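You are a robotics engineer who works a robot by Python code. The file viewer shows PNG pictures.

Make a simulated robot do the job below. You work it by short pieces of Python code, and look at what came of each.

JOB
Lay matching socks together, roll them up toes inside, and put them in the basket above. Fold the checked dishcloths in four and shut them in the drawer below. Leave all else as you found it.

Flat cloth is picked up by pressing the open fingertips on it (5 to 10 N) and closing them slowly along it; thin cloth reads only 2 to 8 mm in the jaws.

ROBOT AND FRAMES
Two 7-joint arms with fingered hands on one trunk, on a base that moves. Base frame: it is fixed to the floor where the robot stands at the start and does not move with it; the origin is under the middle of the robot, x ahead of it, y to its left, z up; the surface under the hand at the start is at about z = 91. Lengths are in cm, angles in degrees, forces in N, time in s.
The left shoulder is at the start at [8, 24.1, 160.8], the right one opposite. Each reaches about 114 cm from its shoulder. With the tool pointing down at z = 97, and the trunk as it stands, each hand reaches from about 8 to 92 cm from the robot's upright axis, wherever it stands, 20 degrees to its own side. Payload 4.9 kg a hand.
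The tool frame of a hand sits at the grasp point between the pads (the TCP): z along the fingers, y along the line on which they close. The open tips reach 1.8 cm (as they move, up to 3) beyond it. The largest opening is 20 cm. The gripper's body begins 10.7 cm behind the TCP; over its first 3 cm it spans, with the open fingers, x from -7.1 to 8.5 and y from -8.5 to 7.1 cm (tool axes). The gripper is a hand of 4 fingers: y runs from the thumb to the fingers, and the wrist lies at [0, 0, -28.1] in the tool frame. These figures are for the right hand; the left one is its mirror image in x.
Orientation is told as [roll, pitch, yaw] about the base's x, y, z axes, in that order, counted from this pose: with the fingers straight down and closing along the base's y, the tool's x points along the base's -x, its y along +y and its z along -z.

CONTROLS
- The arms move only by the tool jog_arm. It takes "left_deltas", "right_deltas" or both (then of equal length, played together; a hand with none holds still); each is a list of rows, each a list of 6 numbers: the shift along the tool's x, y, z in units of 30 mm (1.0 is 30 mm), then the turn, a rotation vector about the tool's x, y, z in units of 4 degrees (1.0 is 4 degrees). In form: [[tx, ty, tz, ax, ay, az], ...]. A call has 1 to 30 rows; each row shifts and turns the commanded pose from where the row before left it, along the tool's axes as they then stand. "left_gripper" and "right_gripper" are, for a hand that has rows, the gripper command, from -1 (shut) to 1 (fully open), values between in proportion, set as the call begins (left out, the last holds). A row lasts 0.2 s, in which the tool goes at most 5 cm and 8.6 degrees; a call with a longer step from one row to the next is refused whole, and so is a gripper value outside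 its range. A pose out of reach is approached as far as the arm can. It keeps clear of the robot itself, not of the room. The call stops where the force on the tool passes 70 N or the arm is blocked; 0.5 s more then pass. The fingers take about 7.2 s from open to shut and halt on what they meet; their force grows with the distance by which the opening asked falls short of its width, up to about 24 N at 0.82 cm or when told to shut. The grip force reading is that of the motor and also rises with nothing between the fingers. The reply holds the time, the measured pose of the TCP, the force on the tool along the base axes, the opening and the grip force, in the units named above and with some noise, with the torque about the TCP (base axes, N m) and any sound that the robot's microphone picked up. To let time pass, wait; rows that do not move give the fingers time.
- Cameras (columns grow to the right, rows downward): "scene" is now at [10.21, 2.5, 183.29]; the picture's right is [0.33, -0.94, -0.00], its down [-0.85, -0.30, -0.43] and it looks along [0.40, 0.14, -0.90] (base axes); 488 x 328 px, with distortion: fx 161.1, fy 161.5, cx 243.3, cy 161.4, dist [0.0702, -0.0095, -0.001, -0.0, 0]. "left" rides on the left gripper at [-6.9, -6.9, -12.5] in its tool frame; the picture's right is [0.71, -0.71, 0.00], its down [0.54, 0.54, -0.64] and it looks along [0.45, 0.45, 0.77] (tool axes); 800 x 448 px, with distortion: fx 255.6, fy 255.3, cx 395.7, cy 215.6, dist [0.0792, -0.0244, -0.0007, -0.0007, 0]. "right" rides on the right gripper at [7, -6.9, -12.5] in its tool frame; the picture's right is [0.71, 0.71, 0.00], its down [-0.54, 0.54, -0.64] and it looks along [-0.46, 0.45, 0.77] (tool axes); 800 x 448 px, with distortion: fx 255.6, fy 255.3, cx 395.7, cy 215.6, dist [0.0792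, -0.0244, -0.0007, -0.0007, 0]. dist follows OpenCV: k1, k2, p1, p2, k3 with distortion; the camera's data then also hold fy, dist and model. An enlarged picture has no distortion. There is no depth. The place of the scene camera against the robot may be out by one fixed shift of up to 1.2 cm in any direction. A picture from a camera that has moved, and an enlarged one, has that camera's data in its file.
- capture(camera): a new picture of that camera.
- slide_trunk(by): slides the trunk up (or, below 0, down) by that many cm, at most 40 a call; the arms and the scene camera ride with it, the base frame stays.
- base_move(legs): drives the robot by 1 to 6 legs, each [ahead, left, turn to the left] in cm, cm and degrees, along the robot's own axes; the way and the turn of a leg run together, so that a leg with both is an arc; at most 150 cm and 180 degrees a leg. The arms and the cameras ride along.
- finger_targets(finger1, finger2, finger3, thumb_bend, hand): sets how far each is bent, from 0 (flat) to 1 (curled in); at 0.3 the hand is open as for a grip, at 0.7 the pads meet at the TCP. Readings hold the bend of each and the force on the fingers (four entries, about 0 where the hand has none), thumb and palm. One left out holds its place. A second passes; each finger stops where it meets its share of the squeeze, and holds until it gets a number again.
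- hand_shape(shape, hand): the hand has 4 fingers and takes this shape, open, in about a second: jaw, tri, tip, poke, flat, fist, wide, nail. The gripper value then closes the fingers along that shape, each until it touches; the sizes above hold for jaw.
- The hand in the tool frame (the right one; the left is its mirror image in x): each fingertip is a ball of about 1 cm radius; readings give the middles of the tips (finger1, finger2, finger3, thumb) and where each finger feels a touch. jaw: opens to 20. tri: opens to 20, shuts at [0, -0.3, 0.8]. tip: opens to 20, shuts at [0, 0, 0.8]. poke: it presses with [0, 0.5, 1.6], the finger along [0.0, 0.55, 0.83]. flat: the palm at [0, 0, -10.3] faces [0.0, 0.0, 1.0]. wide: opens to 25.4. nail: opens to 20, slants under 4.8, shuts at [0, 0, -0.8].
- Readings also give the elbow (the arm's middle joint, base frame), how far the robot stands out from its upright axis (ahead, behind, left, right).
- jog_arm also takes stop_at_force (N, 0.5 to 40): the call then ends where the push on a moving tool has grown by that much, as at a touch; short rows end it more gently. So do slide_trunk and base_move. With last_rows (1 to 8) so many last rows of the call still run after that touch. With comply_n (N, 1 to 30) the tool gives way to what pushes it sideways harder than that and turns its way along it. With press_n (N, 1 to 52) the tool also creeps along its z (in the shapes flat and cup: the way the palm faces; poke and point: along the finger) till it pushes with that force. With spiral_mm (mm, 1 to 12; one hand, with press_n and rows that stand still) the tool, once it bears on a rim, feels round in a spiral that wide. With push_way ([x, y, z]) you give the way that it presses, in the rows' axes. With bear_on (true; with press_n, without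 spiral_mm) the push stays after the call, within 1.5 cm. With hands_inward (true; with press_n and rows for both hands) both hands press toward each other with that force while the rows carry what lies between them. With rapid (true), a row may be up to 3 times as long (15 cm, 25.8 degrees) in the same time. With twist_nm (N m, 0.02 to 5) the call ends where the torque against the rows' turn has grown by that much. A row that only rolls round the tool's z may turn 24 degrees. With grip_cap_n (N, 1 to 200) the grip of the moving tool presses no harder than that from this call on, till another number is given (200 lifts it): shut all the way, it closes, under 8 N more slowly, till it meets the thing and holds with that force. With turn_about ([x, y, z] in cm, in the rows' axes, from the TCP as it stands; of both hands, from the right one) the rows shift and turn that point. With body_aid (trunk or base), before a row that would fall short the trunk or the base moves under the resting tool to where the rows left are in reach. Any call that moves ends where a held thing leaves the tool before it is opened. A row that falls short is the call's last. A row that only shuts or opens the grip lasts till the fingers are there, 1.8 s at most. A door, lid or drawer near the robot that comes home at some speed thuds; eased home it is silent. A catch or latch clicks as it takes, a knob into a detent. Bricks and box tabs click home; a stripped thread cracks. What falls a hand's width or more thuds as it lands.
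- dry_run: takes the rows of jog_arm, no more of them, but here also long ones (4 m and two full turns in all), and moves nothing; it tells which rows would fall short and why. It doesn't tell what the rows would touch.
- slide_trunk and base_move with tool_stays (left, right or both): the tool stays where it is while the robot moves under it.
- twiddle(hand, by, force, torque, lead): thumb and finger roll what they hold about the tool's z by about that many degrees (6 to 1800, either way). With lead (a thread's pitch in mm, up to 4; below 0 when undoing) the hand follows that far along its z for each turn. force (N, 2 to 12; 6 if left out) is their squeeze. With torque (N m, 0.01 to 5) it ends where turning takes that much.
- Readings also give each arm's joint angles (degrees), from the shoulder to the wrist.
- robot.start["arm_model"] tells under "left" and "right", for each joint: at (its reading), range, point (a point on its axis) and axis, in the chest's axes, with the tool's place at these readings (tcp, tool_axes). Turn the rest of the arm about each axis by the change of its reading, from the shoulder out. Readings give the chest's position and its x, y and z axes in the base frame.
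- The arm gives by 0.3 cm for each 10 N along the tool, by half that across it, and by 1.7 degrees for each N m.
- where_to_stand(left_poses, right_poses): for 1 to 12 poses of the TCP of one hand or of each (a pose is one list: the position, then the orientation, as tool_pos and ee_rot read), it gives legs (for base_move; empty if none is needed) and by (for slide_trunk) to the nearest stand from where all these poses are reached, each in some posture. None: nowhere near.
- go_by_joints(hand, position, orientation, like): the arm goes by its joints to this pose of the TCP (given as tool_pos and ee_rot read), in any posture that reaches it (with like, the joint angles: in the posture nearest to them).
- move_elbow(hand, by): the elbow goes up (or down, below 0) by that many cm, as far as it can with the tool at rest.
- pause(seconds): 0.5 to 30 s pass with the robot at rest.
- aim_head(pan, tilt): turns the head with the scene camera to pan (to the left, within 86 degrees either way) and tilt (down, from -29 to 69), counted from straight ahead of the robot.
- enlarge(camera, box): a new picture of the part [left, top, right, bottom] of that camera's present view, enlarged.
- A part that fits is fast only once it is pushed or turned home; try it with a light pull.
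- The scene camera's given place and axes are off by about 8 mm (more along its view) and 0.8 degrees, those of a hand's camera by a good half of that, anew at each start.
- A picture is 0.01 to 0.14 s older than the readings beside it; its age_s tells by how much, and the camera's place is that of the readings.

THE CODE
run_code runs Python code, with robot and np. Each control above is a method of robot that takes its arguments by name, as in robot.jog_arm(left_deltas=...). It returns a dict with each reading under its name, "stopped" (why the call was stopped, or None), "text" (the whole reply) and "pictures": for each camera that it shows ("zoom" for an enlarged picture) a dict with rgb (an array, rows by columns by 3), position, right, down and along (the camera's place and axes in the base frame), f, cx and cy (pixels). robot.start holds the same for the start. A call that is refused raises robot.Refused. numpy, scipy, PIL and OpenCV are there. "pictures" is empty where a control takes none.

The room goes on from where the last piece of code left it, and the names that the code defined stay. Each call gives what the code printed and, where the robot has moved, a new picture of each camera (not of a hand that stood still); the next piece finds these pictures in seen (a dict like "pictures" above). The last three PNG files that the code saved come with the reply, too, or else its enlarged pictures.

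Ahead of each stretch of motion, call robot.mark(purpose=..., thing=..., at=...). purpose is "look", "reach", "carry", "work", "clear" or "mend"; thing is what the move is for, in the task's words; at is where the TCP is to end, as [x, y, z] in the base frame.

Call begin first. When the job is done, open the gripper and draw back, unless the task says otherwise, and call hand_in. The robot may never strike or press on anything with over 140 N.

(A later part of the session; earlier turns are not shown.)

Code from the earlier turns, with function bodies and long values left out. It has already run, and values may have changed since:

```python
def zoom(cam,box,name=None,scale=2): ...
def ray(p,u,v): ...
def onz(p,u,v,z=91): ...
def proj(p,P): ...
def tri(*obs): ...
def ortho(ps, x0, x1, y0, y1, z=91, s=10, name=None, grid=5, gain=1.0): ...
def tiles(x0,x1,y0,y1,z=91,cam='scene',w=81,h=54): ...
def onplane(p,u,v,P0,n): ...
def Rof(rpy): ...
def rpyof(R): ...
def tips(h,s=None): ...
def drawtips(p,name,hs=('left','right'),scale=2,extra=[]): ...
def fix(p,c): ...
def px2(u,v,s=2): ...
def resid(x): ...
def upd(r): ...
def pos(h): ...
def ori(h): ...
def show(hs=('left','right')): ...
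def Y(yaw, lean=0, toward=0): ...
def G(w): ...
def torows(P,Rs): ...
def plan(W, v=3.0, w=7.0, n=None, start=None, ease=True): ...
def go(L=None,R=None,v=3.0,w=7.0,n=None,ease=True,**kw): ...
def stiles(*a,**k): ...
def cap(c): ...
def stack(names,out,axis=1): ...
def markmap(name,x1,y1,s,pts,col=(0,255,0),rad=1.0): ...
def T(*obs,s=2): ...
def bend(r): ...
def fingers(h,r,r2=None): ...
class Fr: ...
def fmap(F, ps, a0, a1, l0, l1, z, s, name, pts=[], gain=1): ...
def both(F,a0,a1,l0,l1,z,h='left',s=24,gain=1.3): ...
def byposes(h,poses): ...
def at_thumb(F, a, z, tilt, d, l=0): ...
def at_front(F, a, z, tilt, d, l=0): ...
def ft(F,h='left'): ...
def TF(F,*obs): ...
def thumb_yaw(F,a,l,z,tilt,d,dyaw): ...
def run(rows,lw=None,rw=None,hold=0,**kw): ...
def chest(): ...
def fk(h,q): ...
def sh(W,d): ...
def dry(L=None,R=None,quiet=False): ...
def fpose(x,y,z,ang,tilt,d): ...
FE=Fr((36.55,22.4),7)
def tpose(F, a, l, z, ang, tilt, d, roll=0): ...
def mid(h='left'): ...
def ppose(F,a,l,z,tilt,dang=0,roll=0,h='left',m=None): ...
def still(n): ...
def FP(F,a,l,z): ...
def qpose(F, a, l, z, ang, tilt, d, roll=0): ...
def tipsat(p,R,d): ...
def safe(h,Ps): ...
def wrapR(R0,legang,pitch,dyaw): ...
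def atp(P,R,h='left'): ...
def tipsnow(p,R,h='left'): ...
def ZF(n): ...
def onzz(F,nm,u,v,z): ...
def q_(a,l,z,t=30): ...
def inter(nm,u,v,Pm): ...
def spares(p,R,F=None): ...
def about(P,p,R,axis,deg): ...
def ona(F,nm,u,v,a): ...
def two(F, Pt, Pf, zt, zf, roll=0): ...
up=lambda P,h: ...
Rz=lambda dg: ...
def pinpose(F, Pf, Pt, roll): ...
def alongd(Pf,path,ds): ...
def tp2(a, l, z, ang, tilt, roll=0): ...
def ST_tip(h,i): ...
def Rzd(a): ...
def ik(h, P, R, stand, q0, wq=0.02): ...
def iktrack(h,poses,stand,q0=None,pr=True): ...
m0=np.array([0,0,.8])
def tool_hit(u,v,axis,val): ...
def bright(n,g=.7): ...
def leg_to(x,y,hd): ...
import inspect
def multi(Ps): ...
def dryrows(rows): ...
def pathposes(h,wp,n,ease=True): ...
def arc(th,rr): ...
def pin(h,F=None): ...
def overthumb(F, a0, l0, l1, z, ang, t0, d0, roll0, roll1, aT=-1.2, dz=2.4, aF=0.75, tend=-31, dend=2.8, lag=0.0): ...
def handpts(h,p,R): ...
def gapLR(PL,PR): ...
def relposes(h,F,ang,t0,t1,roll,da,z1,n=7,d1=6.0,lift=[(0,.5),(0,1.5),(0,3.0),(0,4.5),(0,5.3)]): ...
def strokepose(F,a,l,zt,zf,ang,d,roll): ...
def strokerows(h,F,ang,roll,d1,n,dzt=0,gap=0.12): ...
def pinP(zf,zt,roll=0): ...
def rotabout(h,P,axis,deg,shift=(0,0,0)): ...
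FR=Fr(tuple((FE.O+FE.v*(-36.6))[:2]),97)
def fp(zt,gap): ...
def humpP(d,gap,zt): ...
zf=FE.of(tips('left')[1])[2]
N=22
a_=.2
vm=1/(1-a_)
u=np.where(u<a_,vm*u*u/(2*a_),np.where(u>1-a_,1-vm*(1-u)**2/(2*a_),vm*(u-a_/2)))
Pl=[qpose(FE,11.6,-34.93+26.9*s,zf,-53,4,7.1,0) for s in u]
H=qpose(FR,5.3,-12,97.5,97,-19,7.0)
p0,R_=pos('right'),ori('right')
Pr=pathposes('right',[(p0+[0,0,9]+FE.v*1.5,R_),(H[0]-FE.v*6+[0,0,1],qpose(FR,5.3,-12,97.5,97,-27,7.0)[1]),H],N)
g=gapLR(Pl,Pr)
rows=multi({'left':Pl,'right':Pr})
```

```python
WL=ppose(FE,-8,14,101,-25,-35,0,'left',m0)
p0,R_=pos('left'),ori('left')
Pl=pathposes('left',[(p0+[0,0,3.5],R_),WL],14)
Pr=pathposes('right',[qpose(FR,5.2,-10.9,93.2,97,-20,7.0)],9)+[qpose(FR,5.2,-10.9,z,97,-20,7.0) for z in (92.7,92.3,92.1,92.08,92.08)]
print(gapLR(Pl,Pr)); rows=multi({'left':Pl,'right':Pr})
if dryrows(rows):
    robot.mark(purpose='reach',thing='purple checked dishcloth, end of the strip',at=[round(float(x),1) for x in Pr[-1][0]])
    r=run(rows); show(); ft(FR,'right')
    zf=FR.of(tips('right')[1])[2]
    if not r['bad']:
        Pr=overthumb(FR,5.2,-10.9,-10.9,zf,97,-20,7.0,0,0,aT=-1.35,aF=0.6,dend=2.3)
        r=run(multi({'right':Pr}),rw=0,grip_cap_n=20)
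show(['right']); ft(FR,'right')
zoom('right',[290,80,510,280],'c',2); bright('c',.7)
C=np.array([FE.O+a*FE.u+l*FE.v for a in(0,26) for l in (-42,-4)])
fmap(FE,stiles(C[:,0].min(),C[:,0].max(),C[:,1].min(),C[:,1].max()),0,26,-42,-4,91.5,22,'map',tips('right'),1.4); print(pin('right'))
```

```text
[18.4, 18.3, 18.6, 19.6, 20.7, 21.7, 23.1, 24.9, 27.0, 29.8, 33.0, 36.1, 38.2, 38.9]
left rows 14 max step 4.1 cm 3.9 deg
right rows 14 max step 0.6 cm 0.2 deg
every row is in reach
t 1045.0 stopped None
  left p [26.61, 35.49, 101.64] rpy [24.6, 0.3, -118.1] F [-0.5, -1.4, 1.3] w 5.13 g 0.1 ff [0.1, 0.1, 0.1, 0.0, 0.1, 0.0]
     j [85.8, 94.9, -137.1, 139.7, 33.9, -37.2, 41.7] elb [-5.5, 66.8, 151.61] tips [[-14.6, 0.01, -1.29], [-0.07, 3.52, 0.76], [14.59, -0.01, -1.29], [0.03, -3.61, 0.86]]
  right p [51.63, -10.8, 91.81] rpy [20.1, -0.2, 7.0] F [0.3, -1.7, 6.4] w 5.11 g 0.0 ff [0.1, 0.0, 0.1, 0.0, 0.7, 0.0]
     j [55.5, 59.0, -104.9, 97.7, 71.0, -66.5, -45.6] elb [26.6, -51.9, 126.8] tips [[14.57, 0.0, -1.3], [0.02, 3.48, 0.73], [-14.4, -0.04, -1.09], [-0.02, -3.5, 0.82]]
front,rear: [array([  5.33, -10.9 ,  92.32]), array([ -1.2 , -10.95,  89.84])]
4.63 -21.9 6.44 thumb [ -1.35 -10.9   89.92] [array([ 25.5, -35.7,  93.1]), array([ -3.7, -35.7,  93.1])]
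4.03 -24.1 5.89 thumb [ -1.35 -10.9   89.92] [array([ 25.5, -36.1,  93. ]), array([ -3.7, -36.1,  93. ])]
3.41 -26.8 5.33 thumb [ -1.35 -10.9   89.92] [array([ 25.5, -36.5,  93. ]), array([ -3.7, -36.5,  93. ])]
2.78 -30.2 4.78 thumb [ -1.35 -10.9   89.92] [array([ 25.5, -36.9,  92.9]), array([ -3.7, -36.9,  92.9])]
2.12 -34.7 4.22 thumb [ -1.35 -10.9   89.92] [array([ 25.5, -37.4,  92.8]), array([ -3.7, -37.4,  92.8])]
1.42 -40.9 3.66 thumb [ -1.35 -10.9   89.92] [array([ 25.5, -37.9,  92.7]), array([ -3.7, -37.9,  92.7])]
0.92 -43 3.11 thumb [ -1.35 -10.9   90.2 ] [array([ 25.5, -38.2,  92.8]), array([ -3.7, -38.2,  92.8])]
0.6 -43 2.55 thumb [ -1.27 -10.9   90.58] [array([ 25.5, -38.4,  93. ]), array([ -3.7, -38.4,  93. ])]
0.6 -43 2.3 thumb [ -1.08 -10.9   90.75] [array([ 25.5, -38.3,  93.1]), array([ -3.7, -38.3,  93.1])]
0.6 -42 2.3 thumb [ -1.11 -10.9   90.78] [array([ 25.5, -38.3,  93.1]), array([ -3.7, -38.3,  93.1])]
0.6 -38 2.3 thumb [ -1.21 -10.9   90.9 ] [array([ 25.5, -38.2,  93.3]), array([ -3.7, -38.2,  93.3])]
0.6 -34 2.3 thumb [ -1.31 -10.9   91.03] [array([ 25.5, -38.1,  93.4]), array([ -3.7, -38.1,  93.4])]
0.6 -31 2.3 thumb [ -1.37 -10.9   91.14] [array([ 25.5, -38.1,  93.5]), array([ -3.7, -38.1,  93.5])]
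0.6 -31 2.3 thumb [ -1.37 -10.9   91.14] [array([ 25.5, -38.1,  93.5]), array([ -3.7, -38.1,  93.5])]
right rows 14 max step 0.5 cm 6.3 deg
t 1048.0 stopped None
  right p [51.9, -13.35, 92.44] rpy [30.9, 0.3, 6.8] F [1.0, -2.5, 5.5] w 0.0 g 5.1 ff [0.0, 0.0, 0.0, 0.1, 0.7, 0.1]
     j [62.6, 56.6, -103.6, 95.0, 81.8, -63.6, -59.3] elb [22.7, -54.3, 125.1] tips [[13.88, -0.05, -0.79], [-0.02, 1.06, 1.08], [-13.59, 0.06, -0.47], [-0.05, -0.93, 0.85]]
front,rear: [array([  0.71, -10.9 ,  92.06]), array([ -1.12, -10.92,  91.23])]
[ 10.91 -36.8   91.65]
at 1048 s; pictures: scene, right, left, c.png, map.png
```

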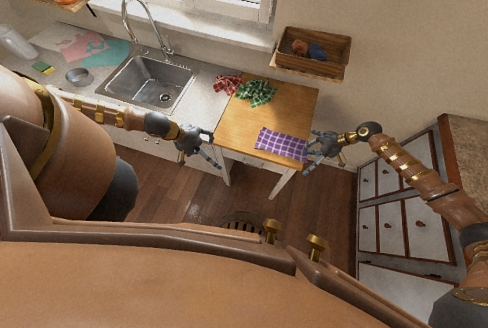

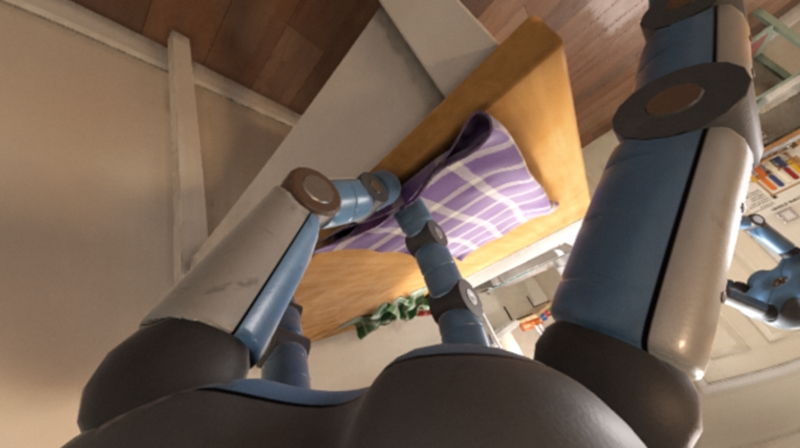

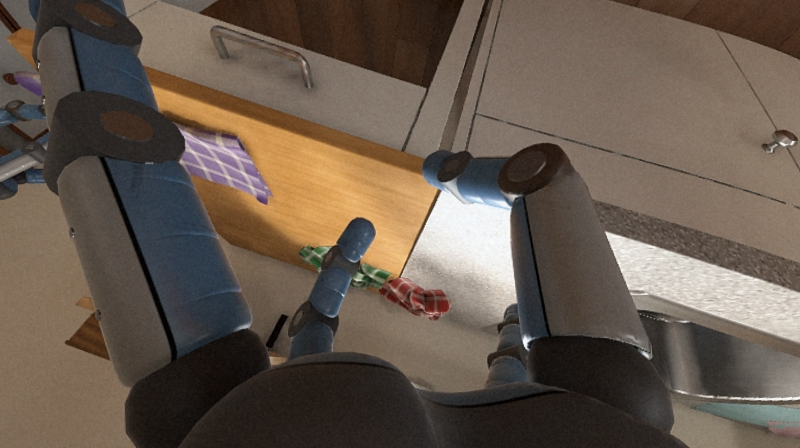

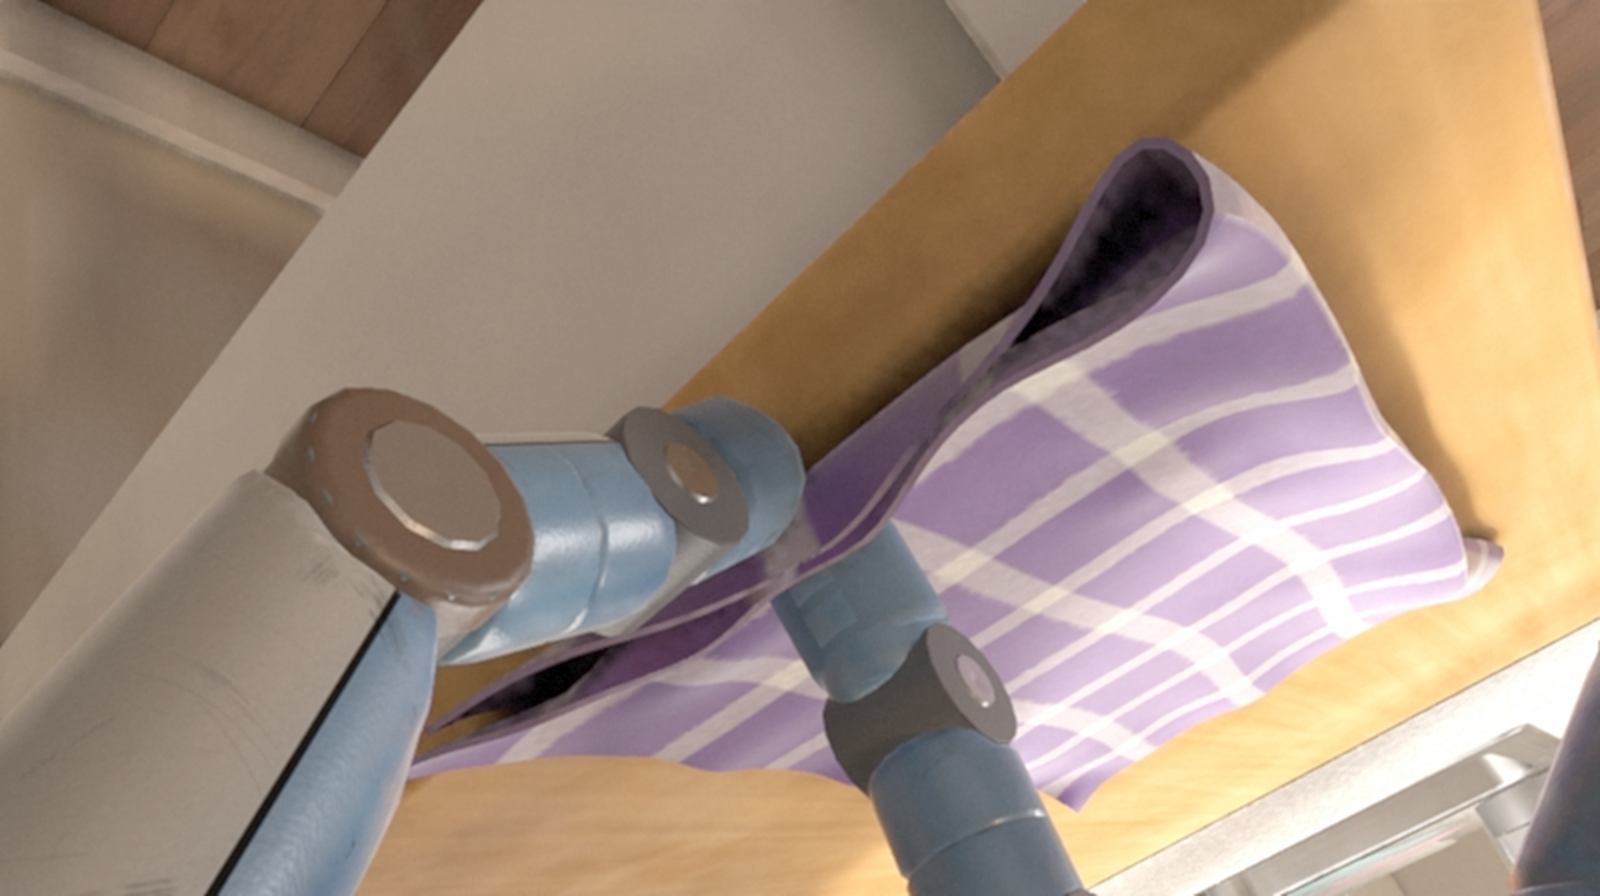

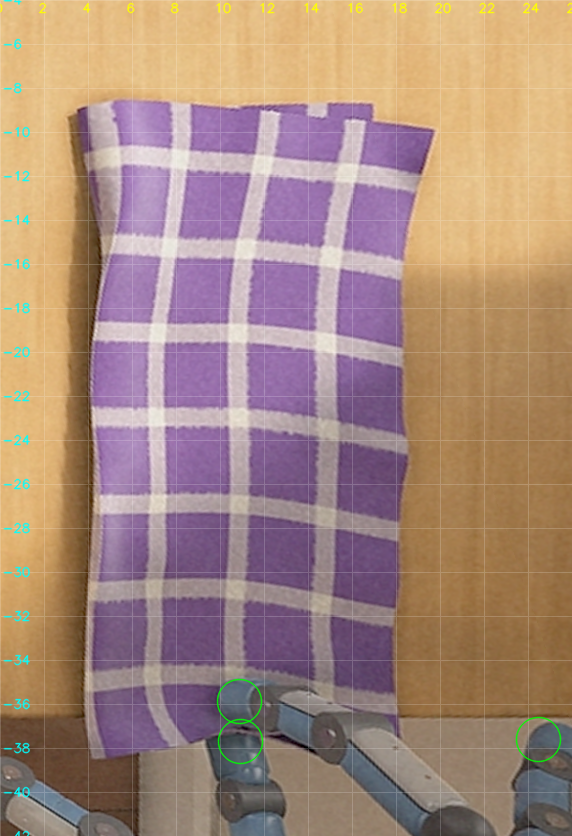

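```python
R=[ppose(FE,10.9,-35.7,94.3,-27,90,0,'right'),ppose(FE,11,-30,99.7,-12,90,0,'right'),ppose(FE,11,-22,103.8,8,90,0,'right'),ppose(FE,11.1,-14.8,101.6,20,90,0,'right'),ppose(FE,11.1,-10.6,98.0,27,90,0,'right')]
if dry(R=R):
    robot.mark(purpose='work',thing='purple checked dishcloth: second fold',at=[round(float(x),1) for x in R[-1][0]])
    r=go(R=R,v=1.6,w=4)
show(['right']); print(pin('right'))
zoom('right',[250,20,610,300],'c',2); bright('c',.7)
zoom('scene',[250,122,300,162],'a',2); bright('a',.75)
zoom('left',[130,80,330,220],'b',2); bright('b',.7)
```

```text
every row is in reach
t 1054.5 stopped None
  right p [48.81, 13.38, 98.63] rpy [-26.8, -0.2, 7.2] F [-0.3, -0.4, 0.1] w 0.0 g 20.3 ff [0.0, 0.0, 0.1, 0.1, 0.1, 0.0]
     j [-5.4, 73.0, -101.8, 70.0, 71.8, -99.6, -11.3] elb [39.6, -13.3, 136.6] tips [[11.57, -0.03, 0.71], [-0.1, 0.9, 0.92], [-11.45, 0.07, 0.62], [-0.05, -0.93, 0.85]]
[ 11.15 -10.86  97.85]
at 1055 s; pictures: scene, right, c.png, a.png, b.png
```

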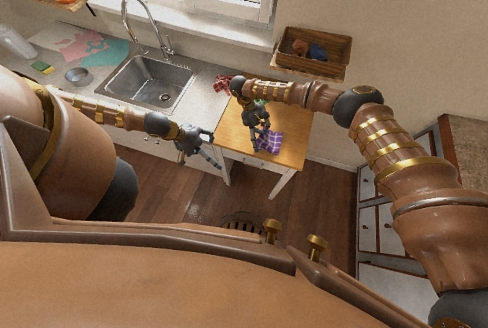

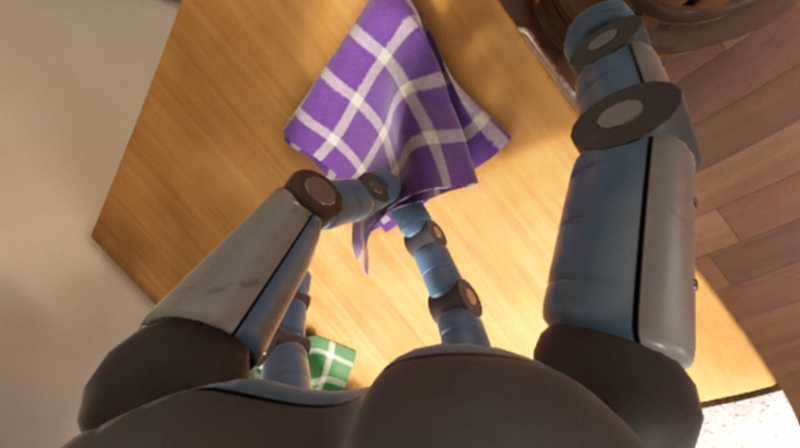

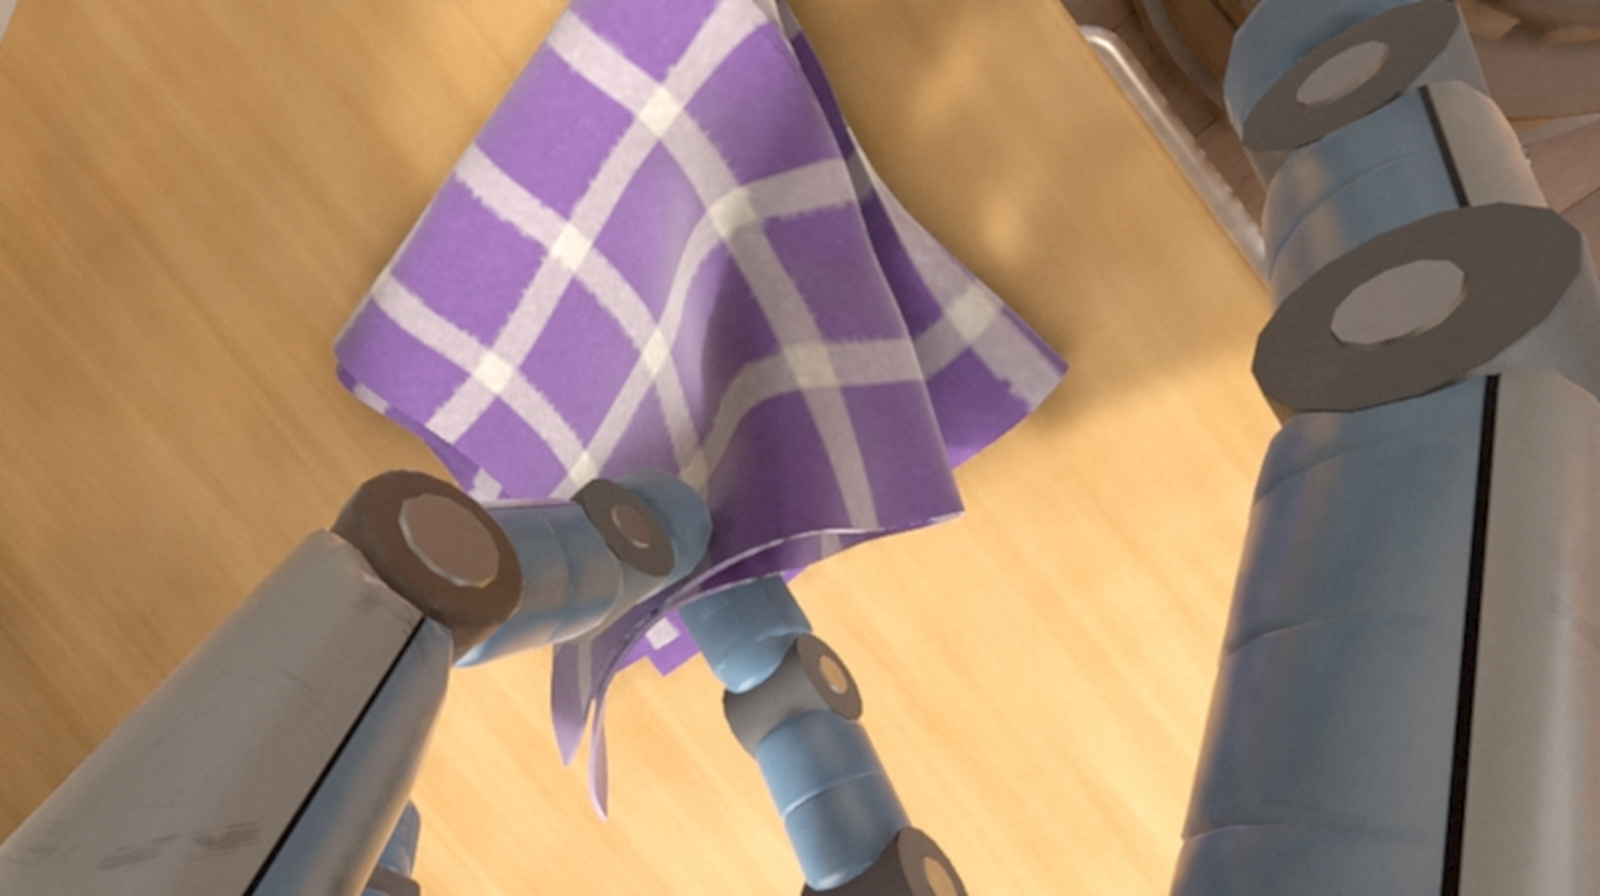

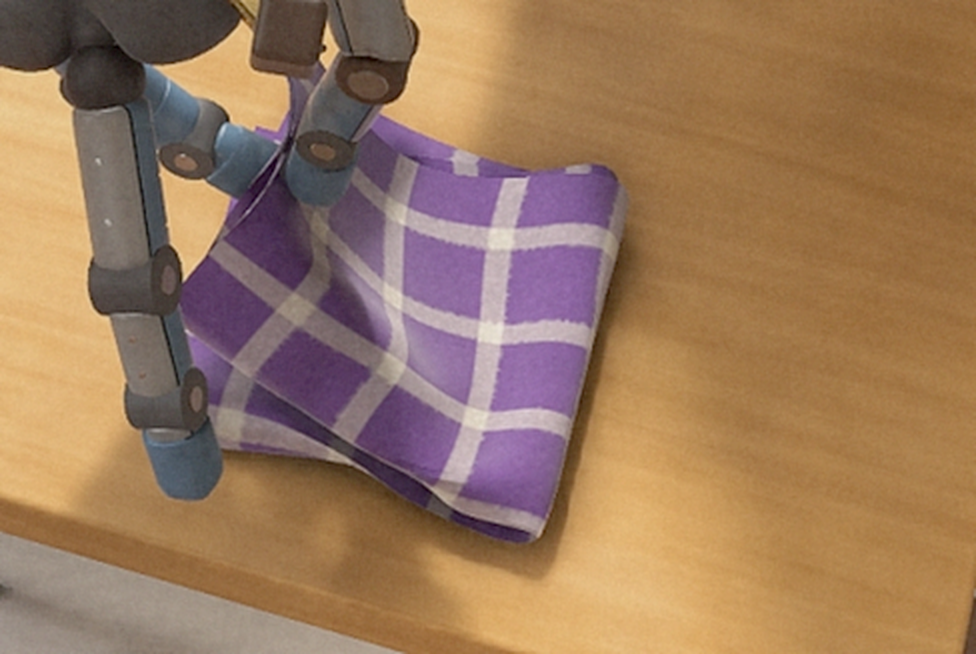

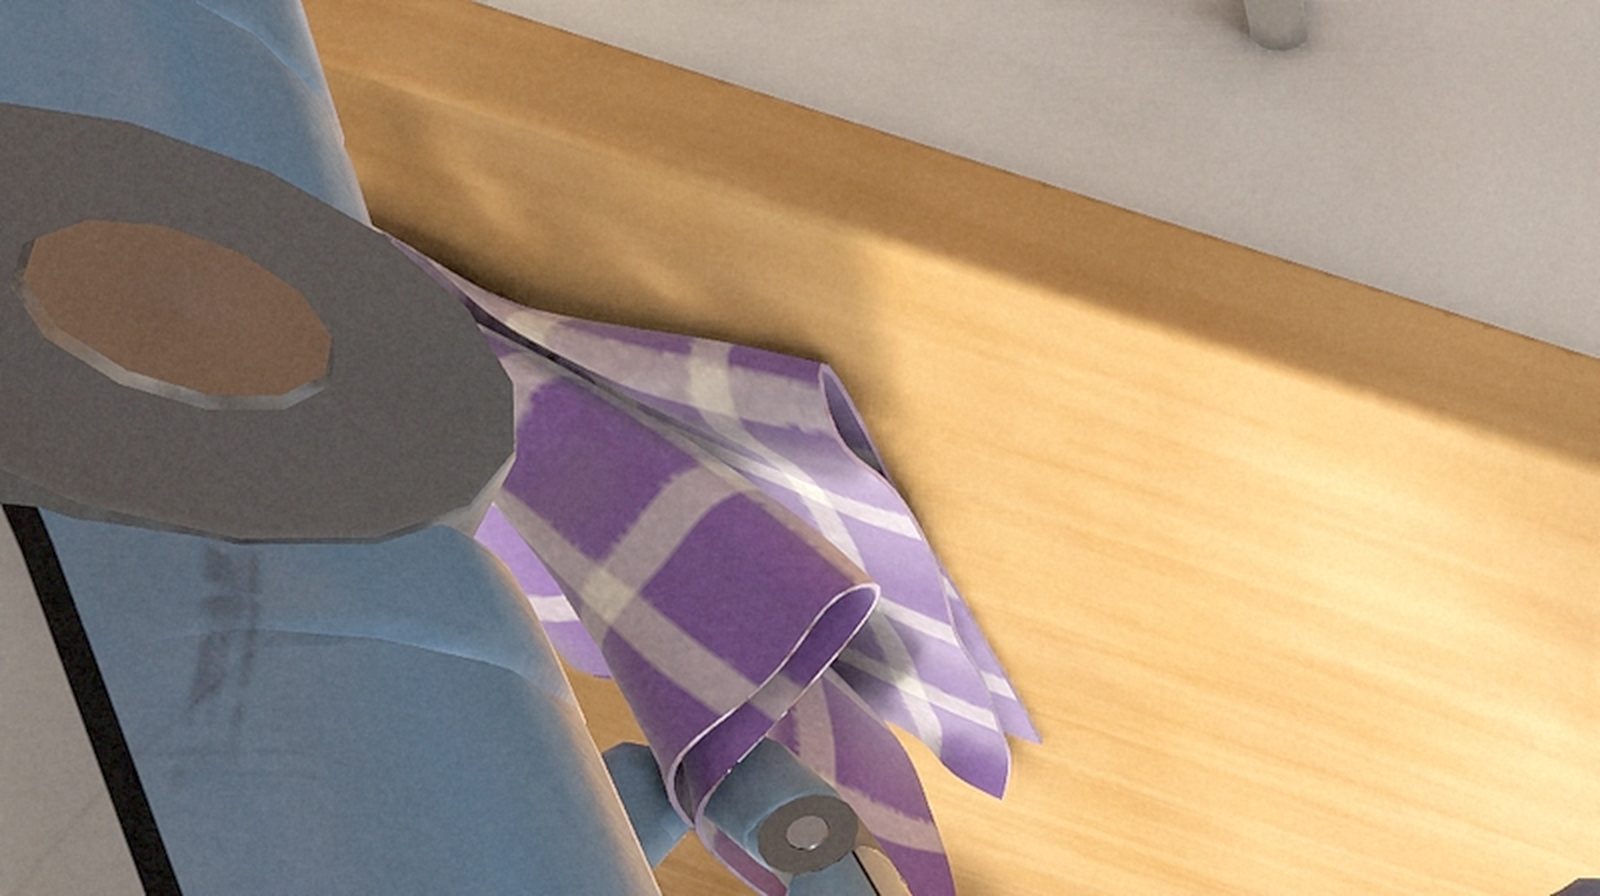

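```python
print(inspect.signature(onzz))
print(onzz(FE,'b',1040,742,91.3),onzz(FE,'b',822,365,91.8),onzz(FE,'c',1067,368,91.8),onzz(FE,'c',665,675,91.3),onzz(FE,'c',337,355,92),onzz(FE,'a',540,540,92),onzz(FE,'a',622,185,92))
print('tube corner',TF(FE,('b',877,592),('c',962,512)))
```

```text
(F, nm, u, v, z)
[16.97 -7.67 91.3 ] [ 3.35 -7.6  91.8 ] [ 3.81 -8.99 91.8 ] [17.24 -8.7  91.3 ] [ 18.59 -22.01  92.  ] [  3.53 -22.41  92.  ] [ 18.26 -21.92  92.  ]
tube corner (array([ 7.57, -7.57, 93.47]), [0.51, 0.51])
at 1055 s; pictures: none, as the robot has not moved
```

```python
R=[ppose(FE,11.1,-10.2,96.3,28,90,0,'right'),ppose(FE,11.0,-11.0,93.5,28,90,0,'right')]
r=go(R=R,v=0.6,w=3)
show(['right']); print(pin('right'))
zoom('right',[250,20,610,300],'c',2); bright('c',.7)
zoom('scene',[250,122,300,162],'a',2); bright('a',.75)
zoom('left',[130,80,330,220],'b',2); bright('b',.7)
```

```text
t 1056.9 stopped None
  right p [48.68, 13.27, 94.25] rpy [-28.1, 0.2, 6.7] F [-0.7, 2.0, 0.5] w 0.0 g 20.2 ff [0.0, 0.0, 0.0, 0.0, 0.0, 0.0]
     j [-8.2, 70.3, -103.7, 63.9, 71.0, -96.9, -12.8] elb [38.2, -11.6, 134.5] tips [[11.57, -0.03, 0.71], [-0.1, 0.9, 0.92], [-11.45, 0.07, 0.62], [-0.05, -0.93, 0.85]]
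[ 11.   -10.97  93.48]
at 1057 s; pictures: scene, right, c.png, a.png, b.png
```

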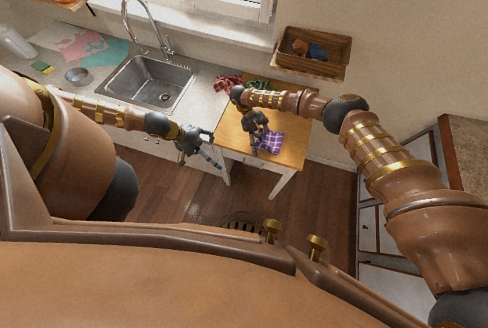

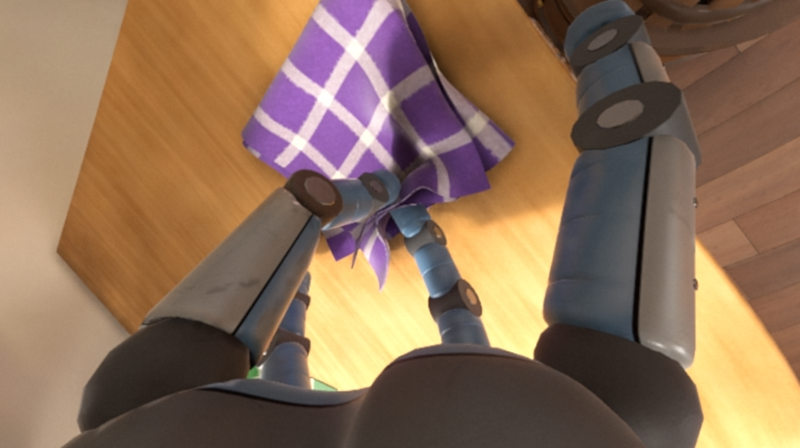

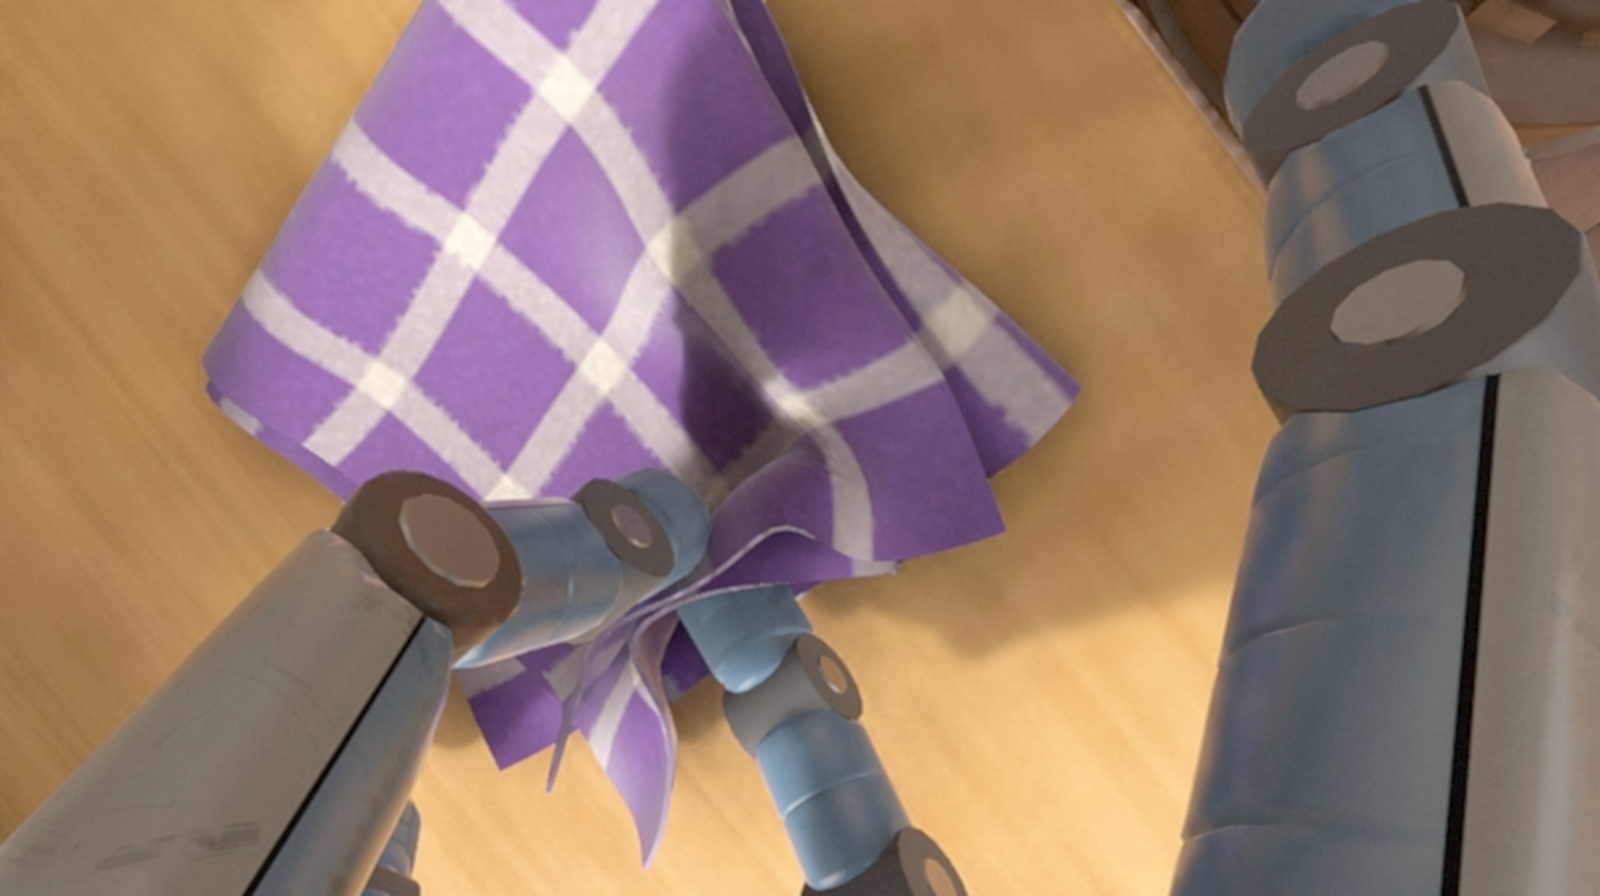

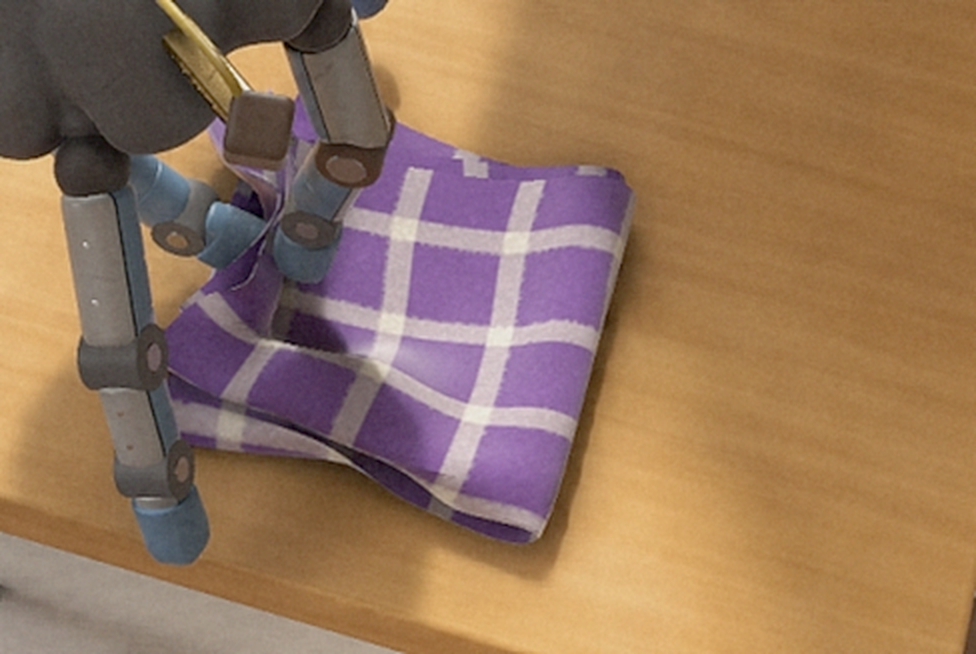

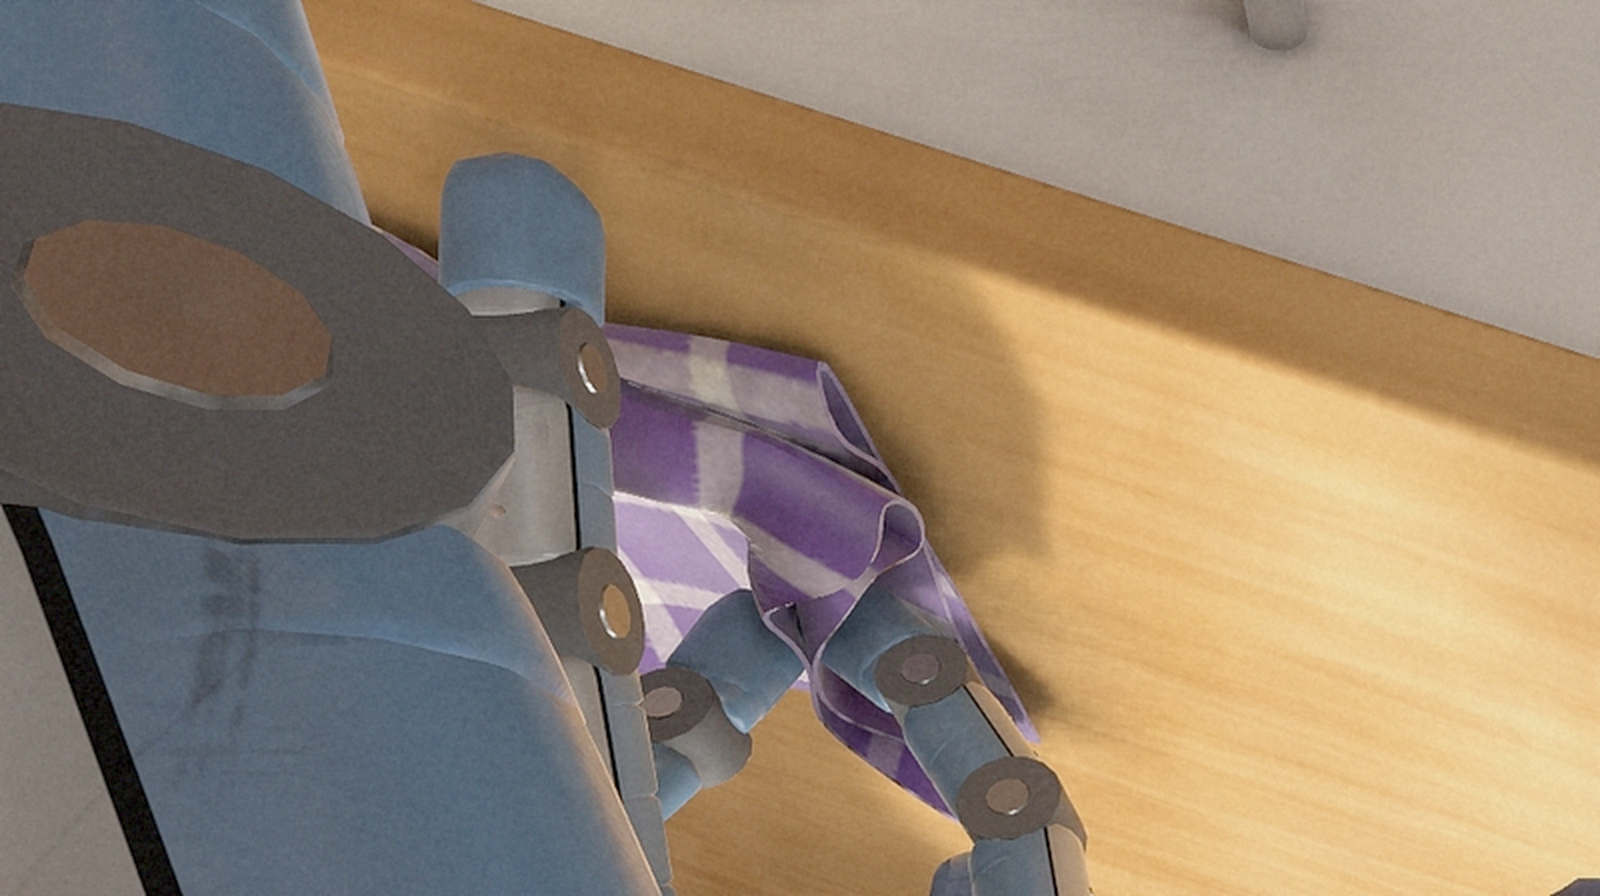

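```python
pp=pin('right')
Pr=[ppose(FE,pp[0],pp[1],pp[2],t,90,0,'right',m0) for t in (24,19,14,10)]
for k in range(1,7): Pr.append(ppose(FE,pp[0],pp[1]+0.3*k,pp[2]+0.05*k,10-k,90,0,'right',m0))
for z in (0.6,1.8,3.4,5,6): Pr.append((Pr[9][0]+[0,0,z]+FE.v*0.2*z,Pr[9][1]))
robot.mark(purpose='clear',thing='purple checked dishcloth, folded in four',at=[round(float(x),1) for x in Pr[-1][0]])
r=run(multi({'right':Pr}),rw=4.5)
show(['right'])
zoom('scene',[250,122,300,162],'a',2); bright('a',.75)
zoom('left',[130,80,330,220],'b',1); bright('b',.7)
both(FE,0,24,-28,-2,91.7,'right',26,1.4)
```

```text
right rows 15 max step 1.6 cm 5.0 deg
t 1060.8 stopped None
  right p [48.39, 15.9, 100.67] rpy [-4.4, -0.1, 6.9] F [0.1, -0.9, -0.3] w 4.48 g 0.1 ff [0.0, 0.1, 0.0, 0.0, 0.0, 0.0]
     j [7.5, 71.6, -96.9, 85.1, 71.0, -86.1, -10.4] elb [41.2, -22.7, 136.0] tips [[14.65, -0.05, -1.24], [-0.02, 3.14, 0.76], [-14.66, -0.07, -1.34], [0.08, -3.36, 0.75]]
at 1061 s; pictures: scene, right, a.png, b.png, o.png
```

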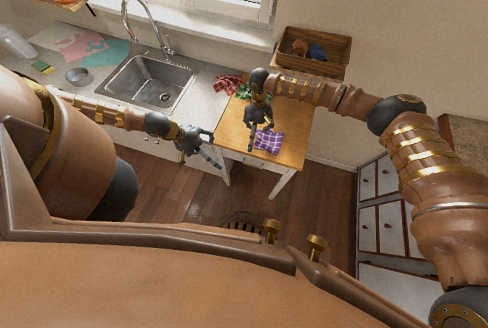

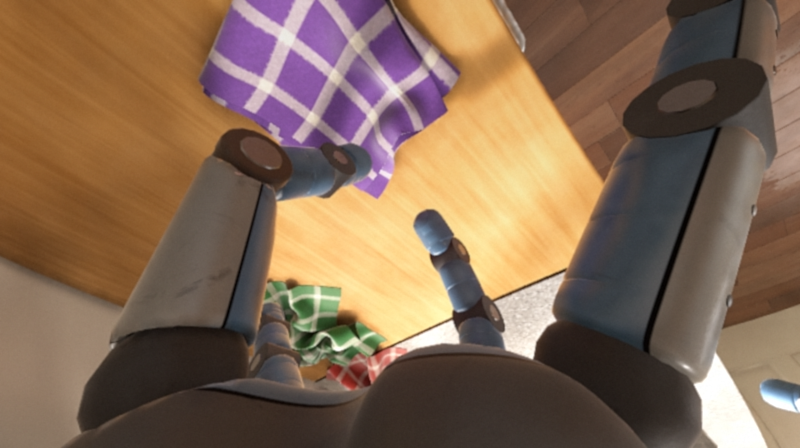

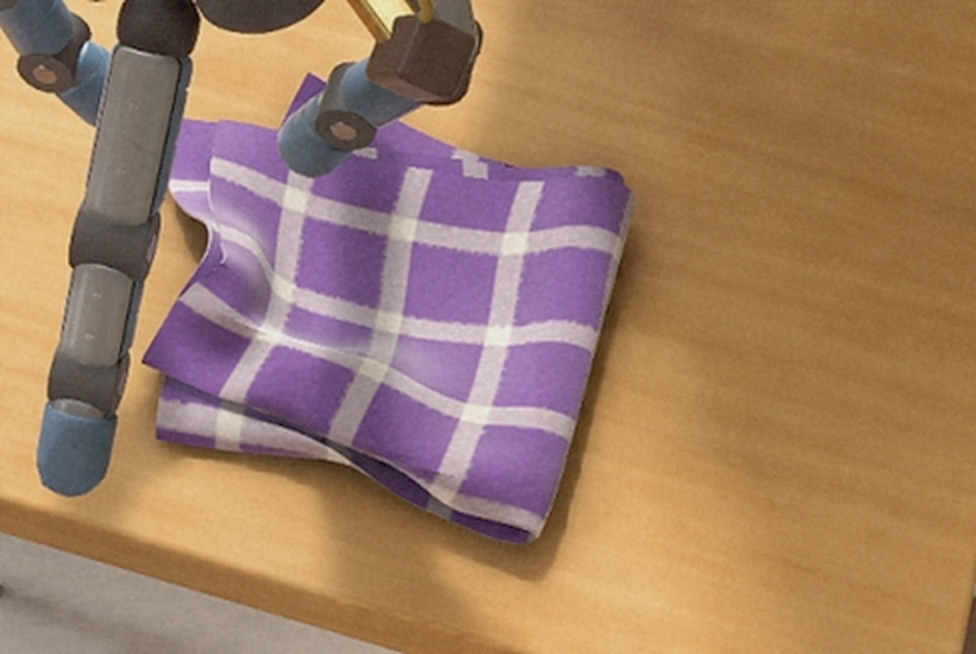

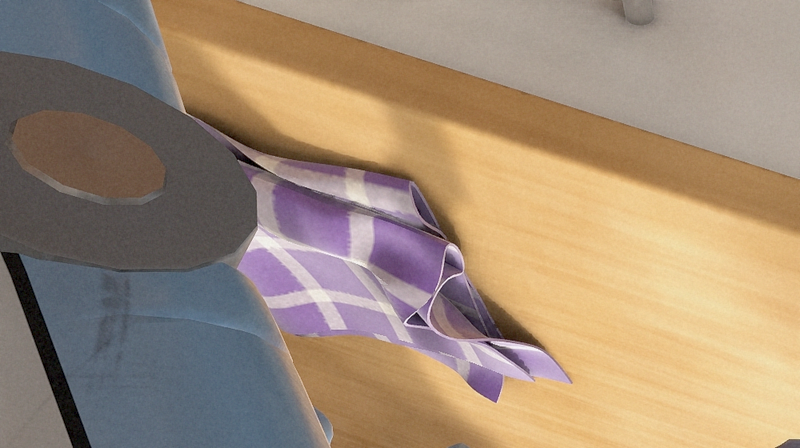

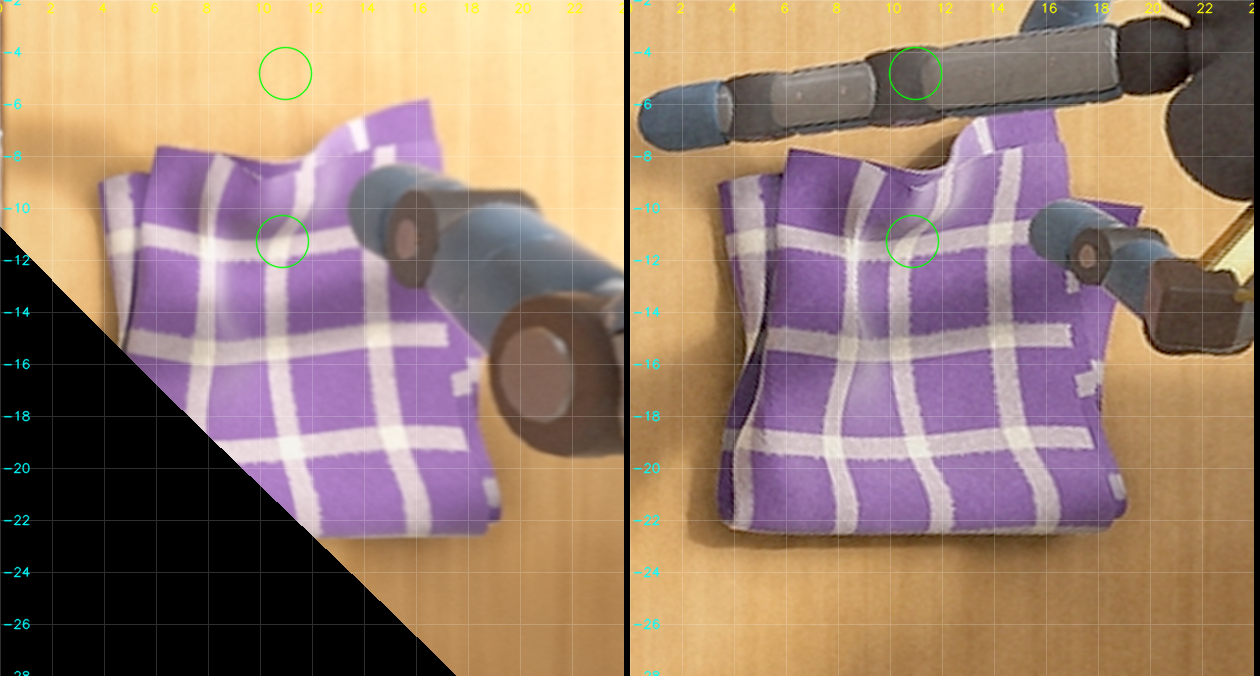

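```python
zoom('scene',[218,140,298,194],'a',3); bright('a',.75)
zoom('left',[130,0,450,180],'b',2); bright('b',.7)
```

```text
at 1061 s; pictures: a.png, b.png
```

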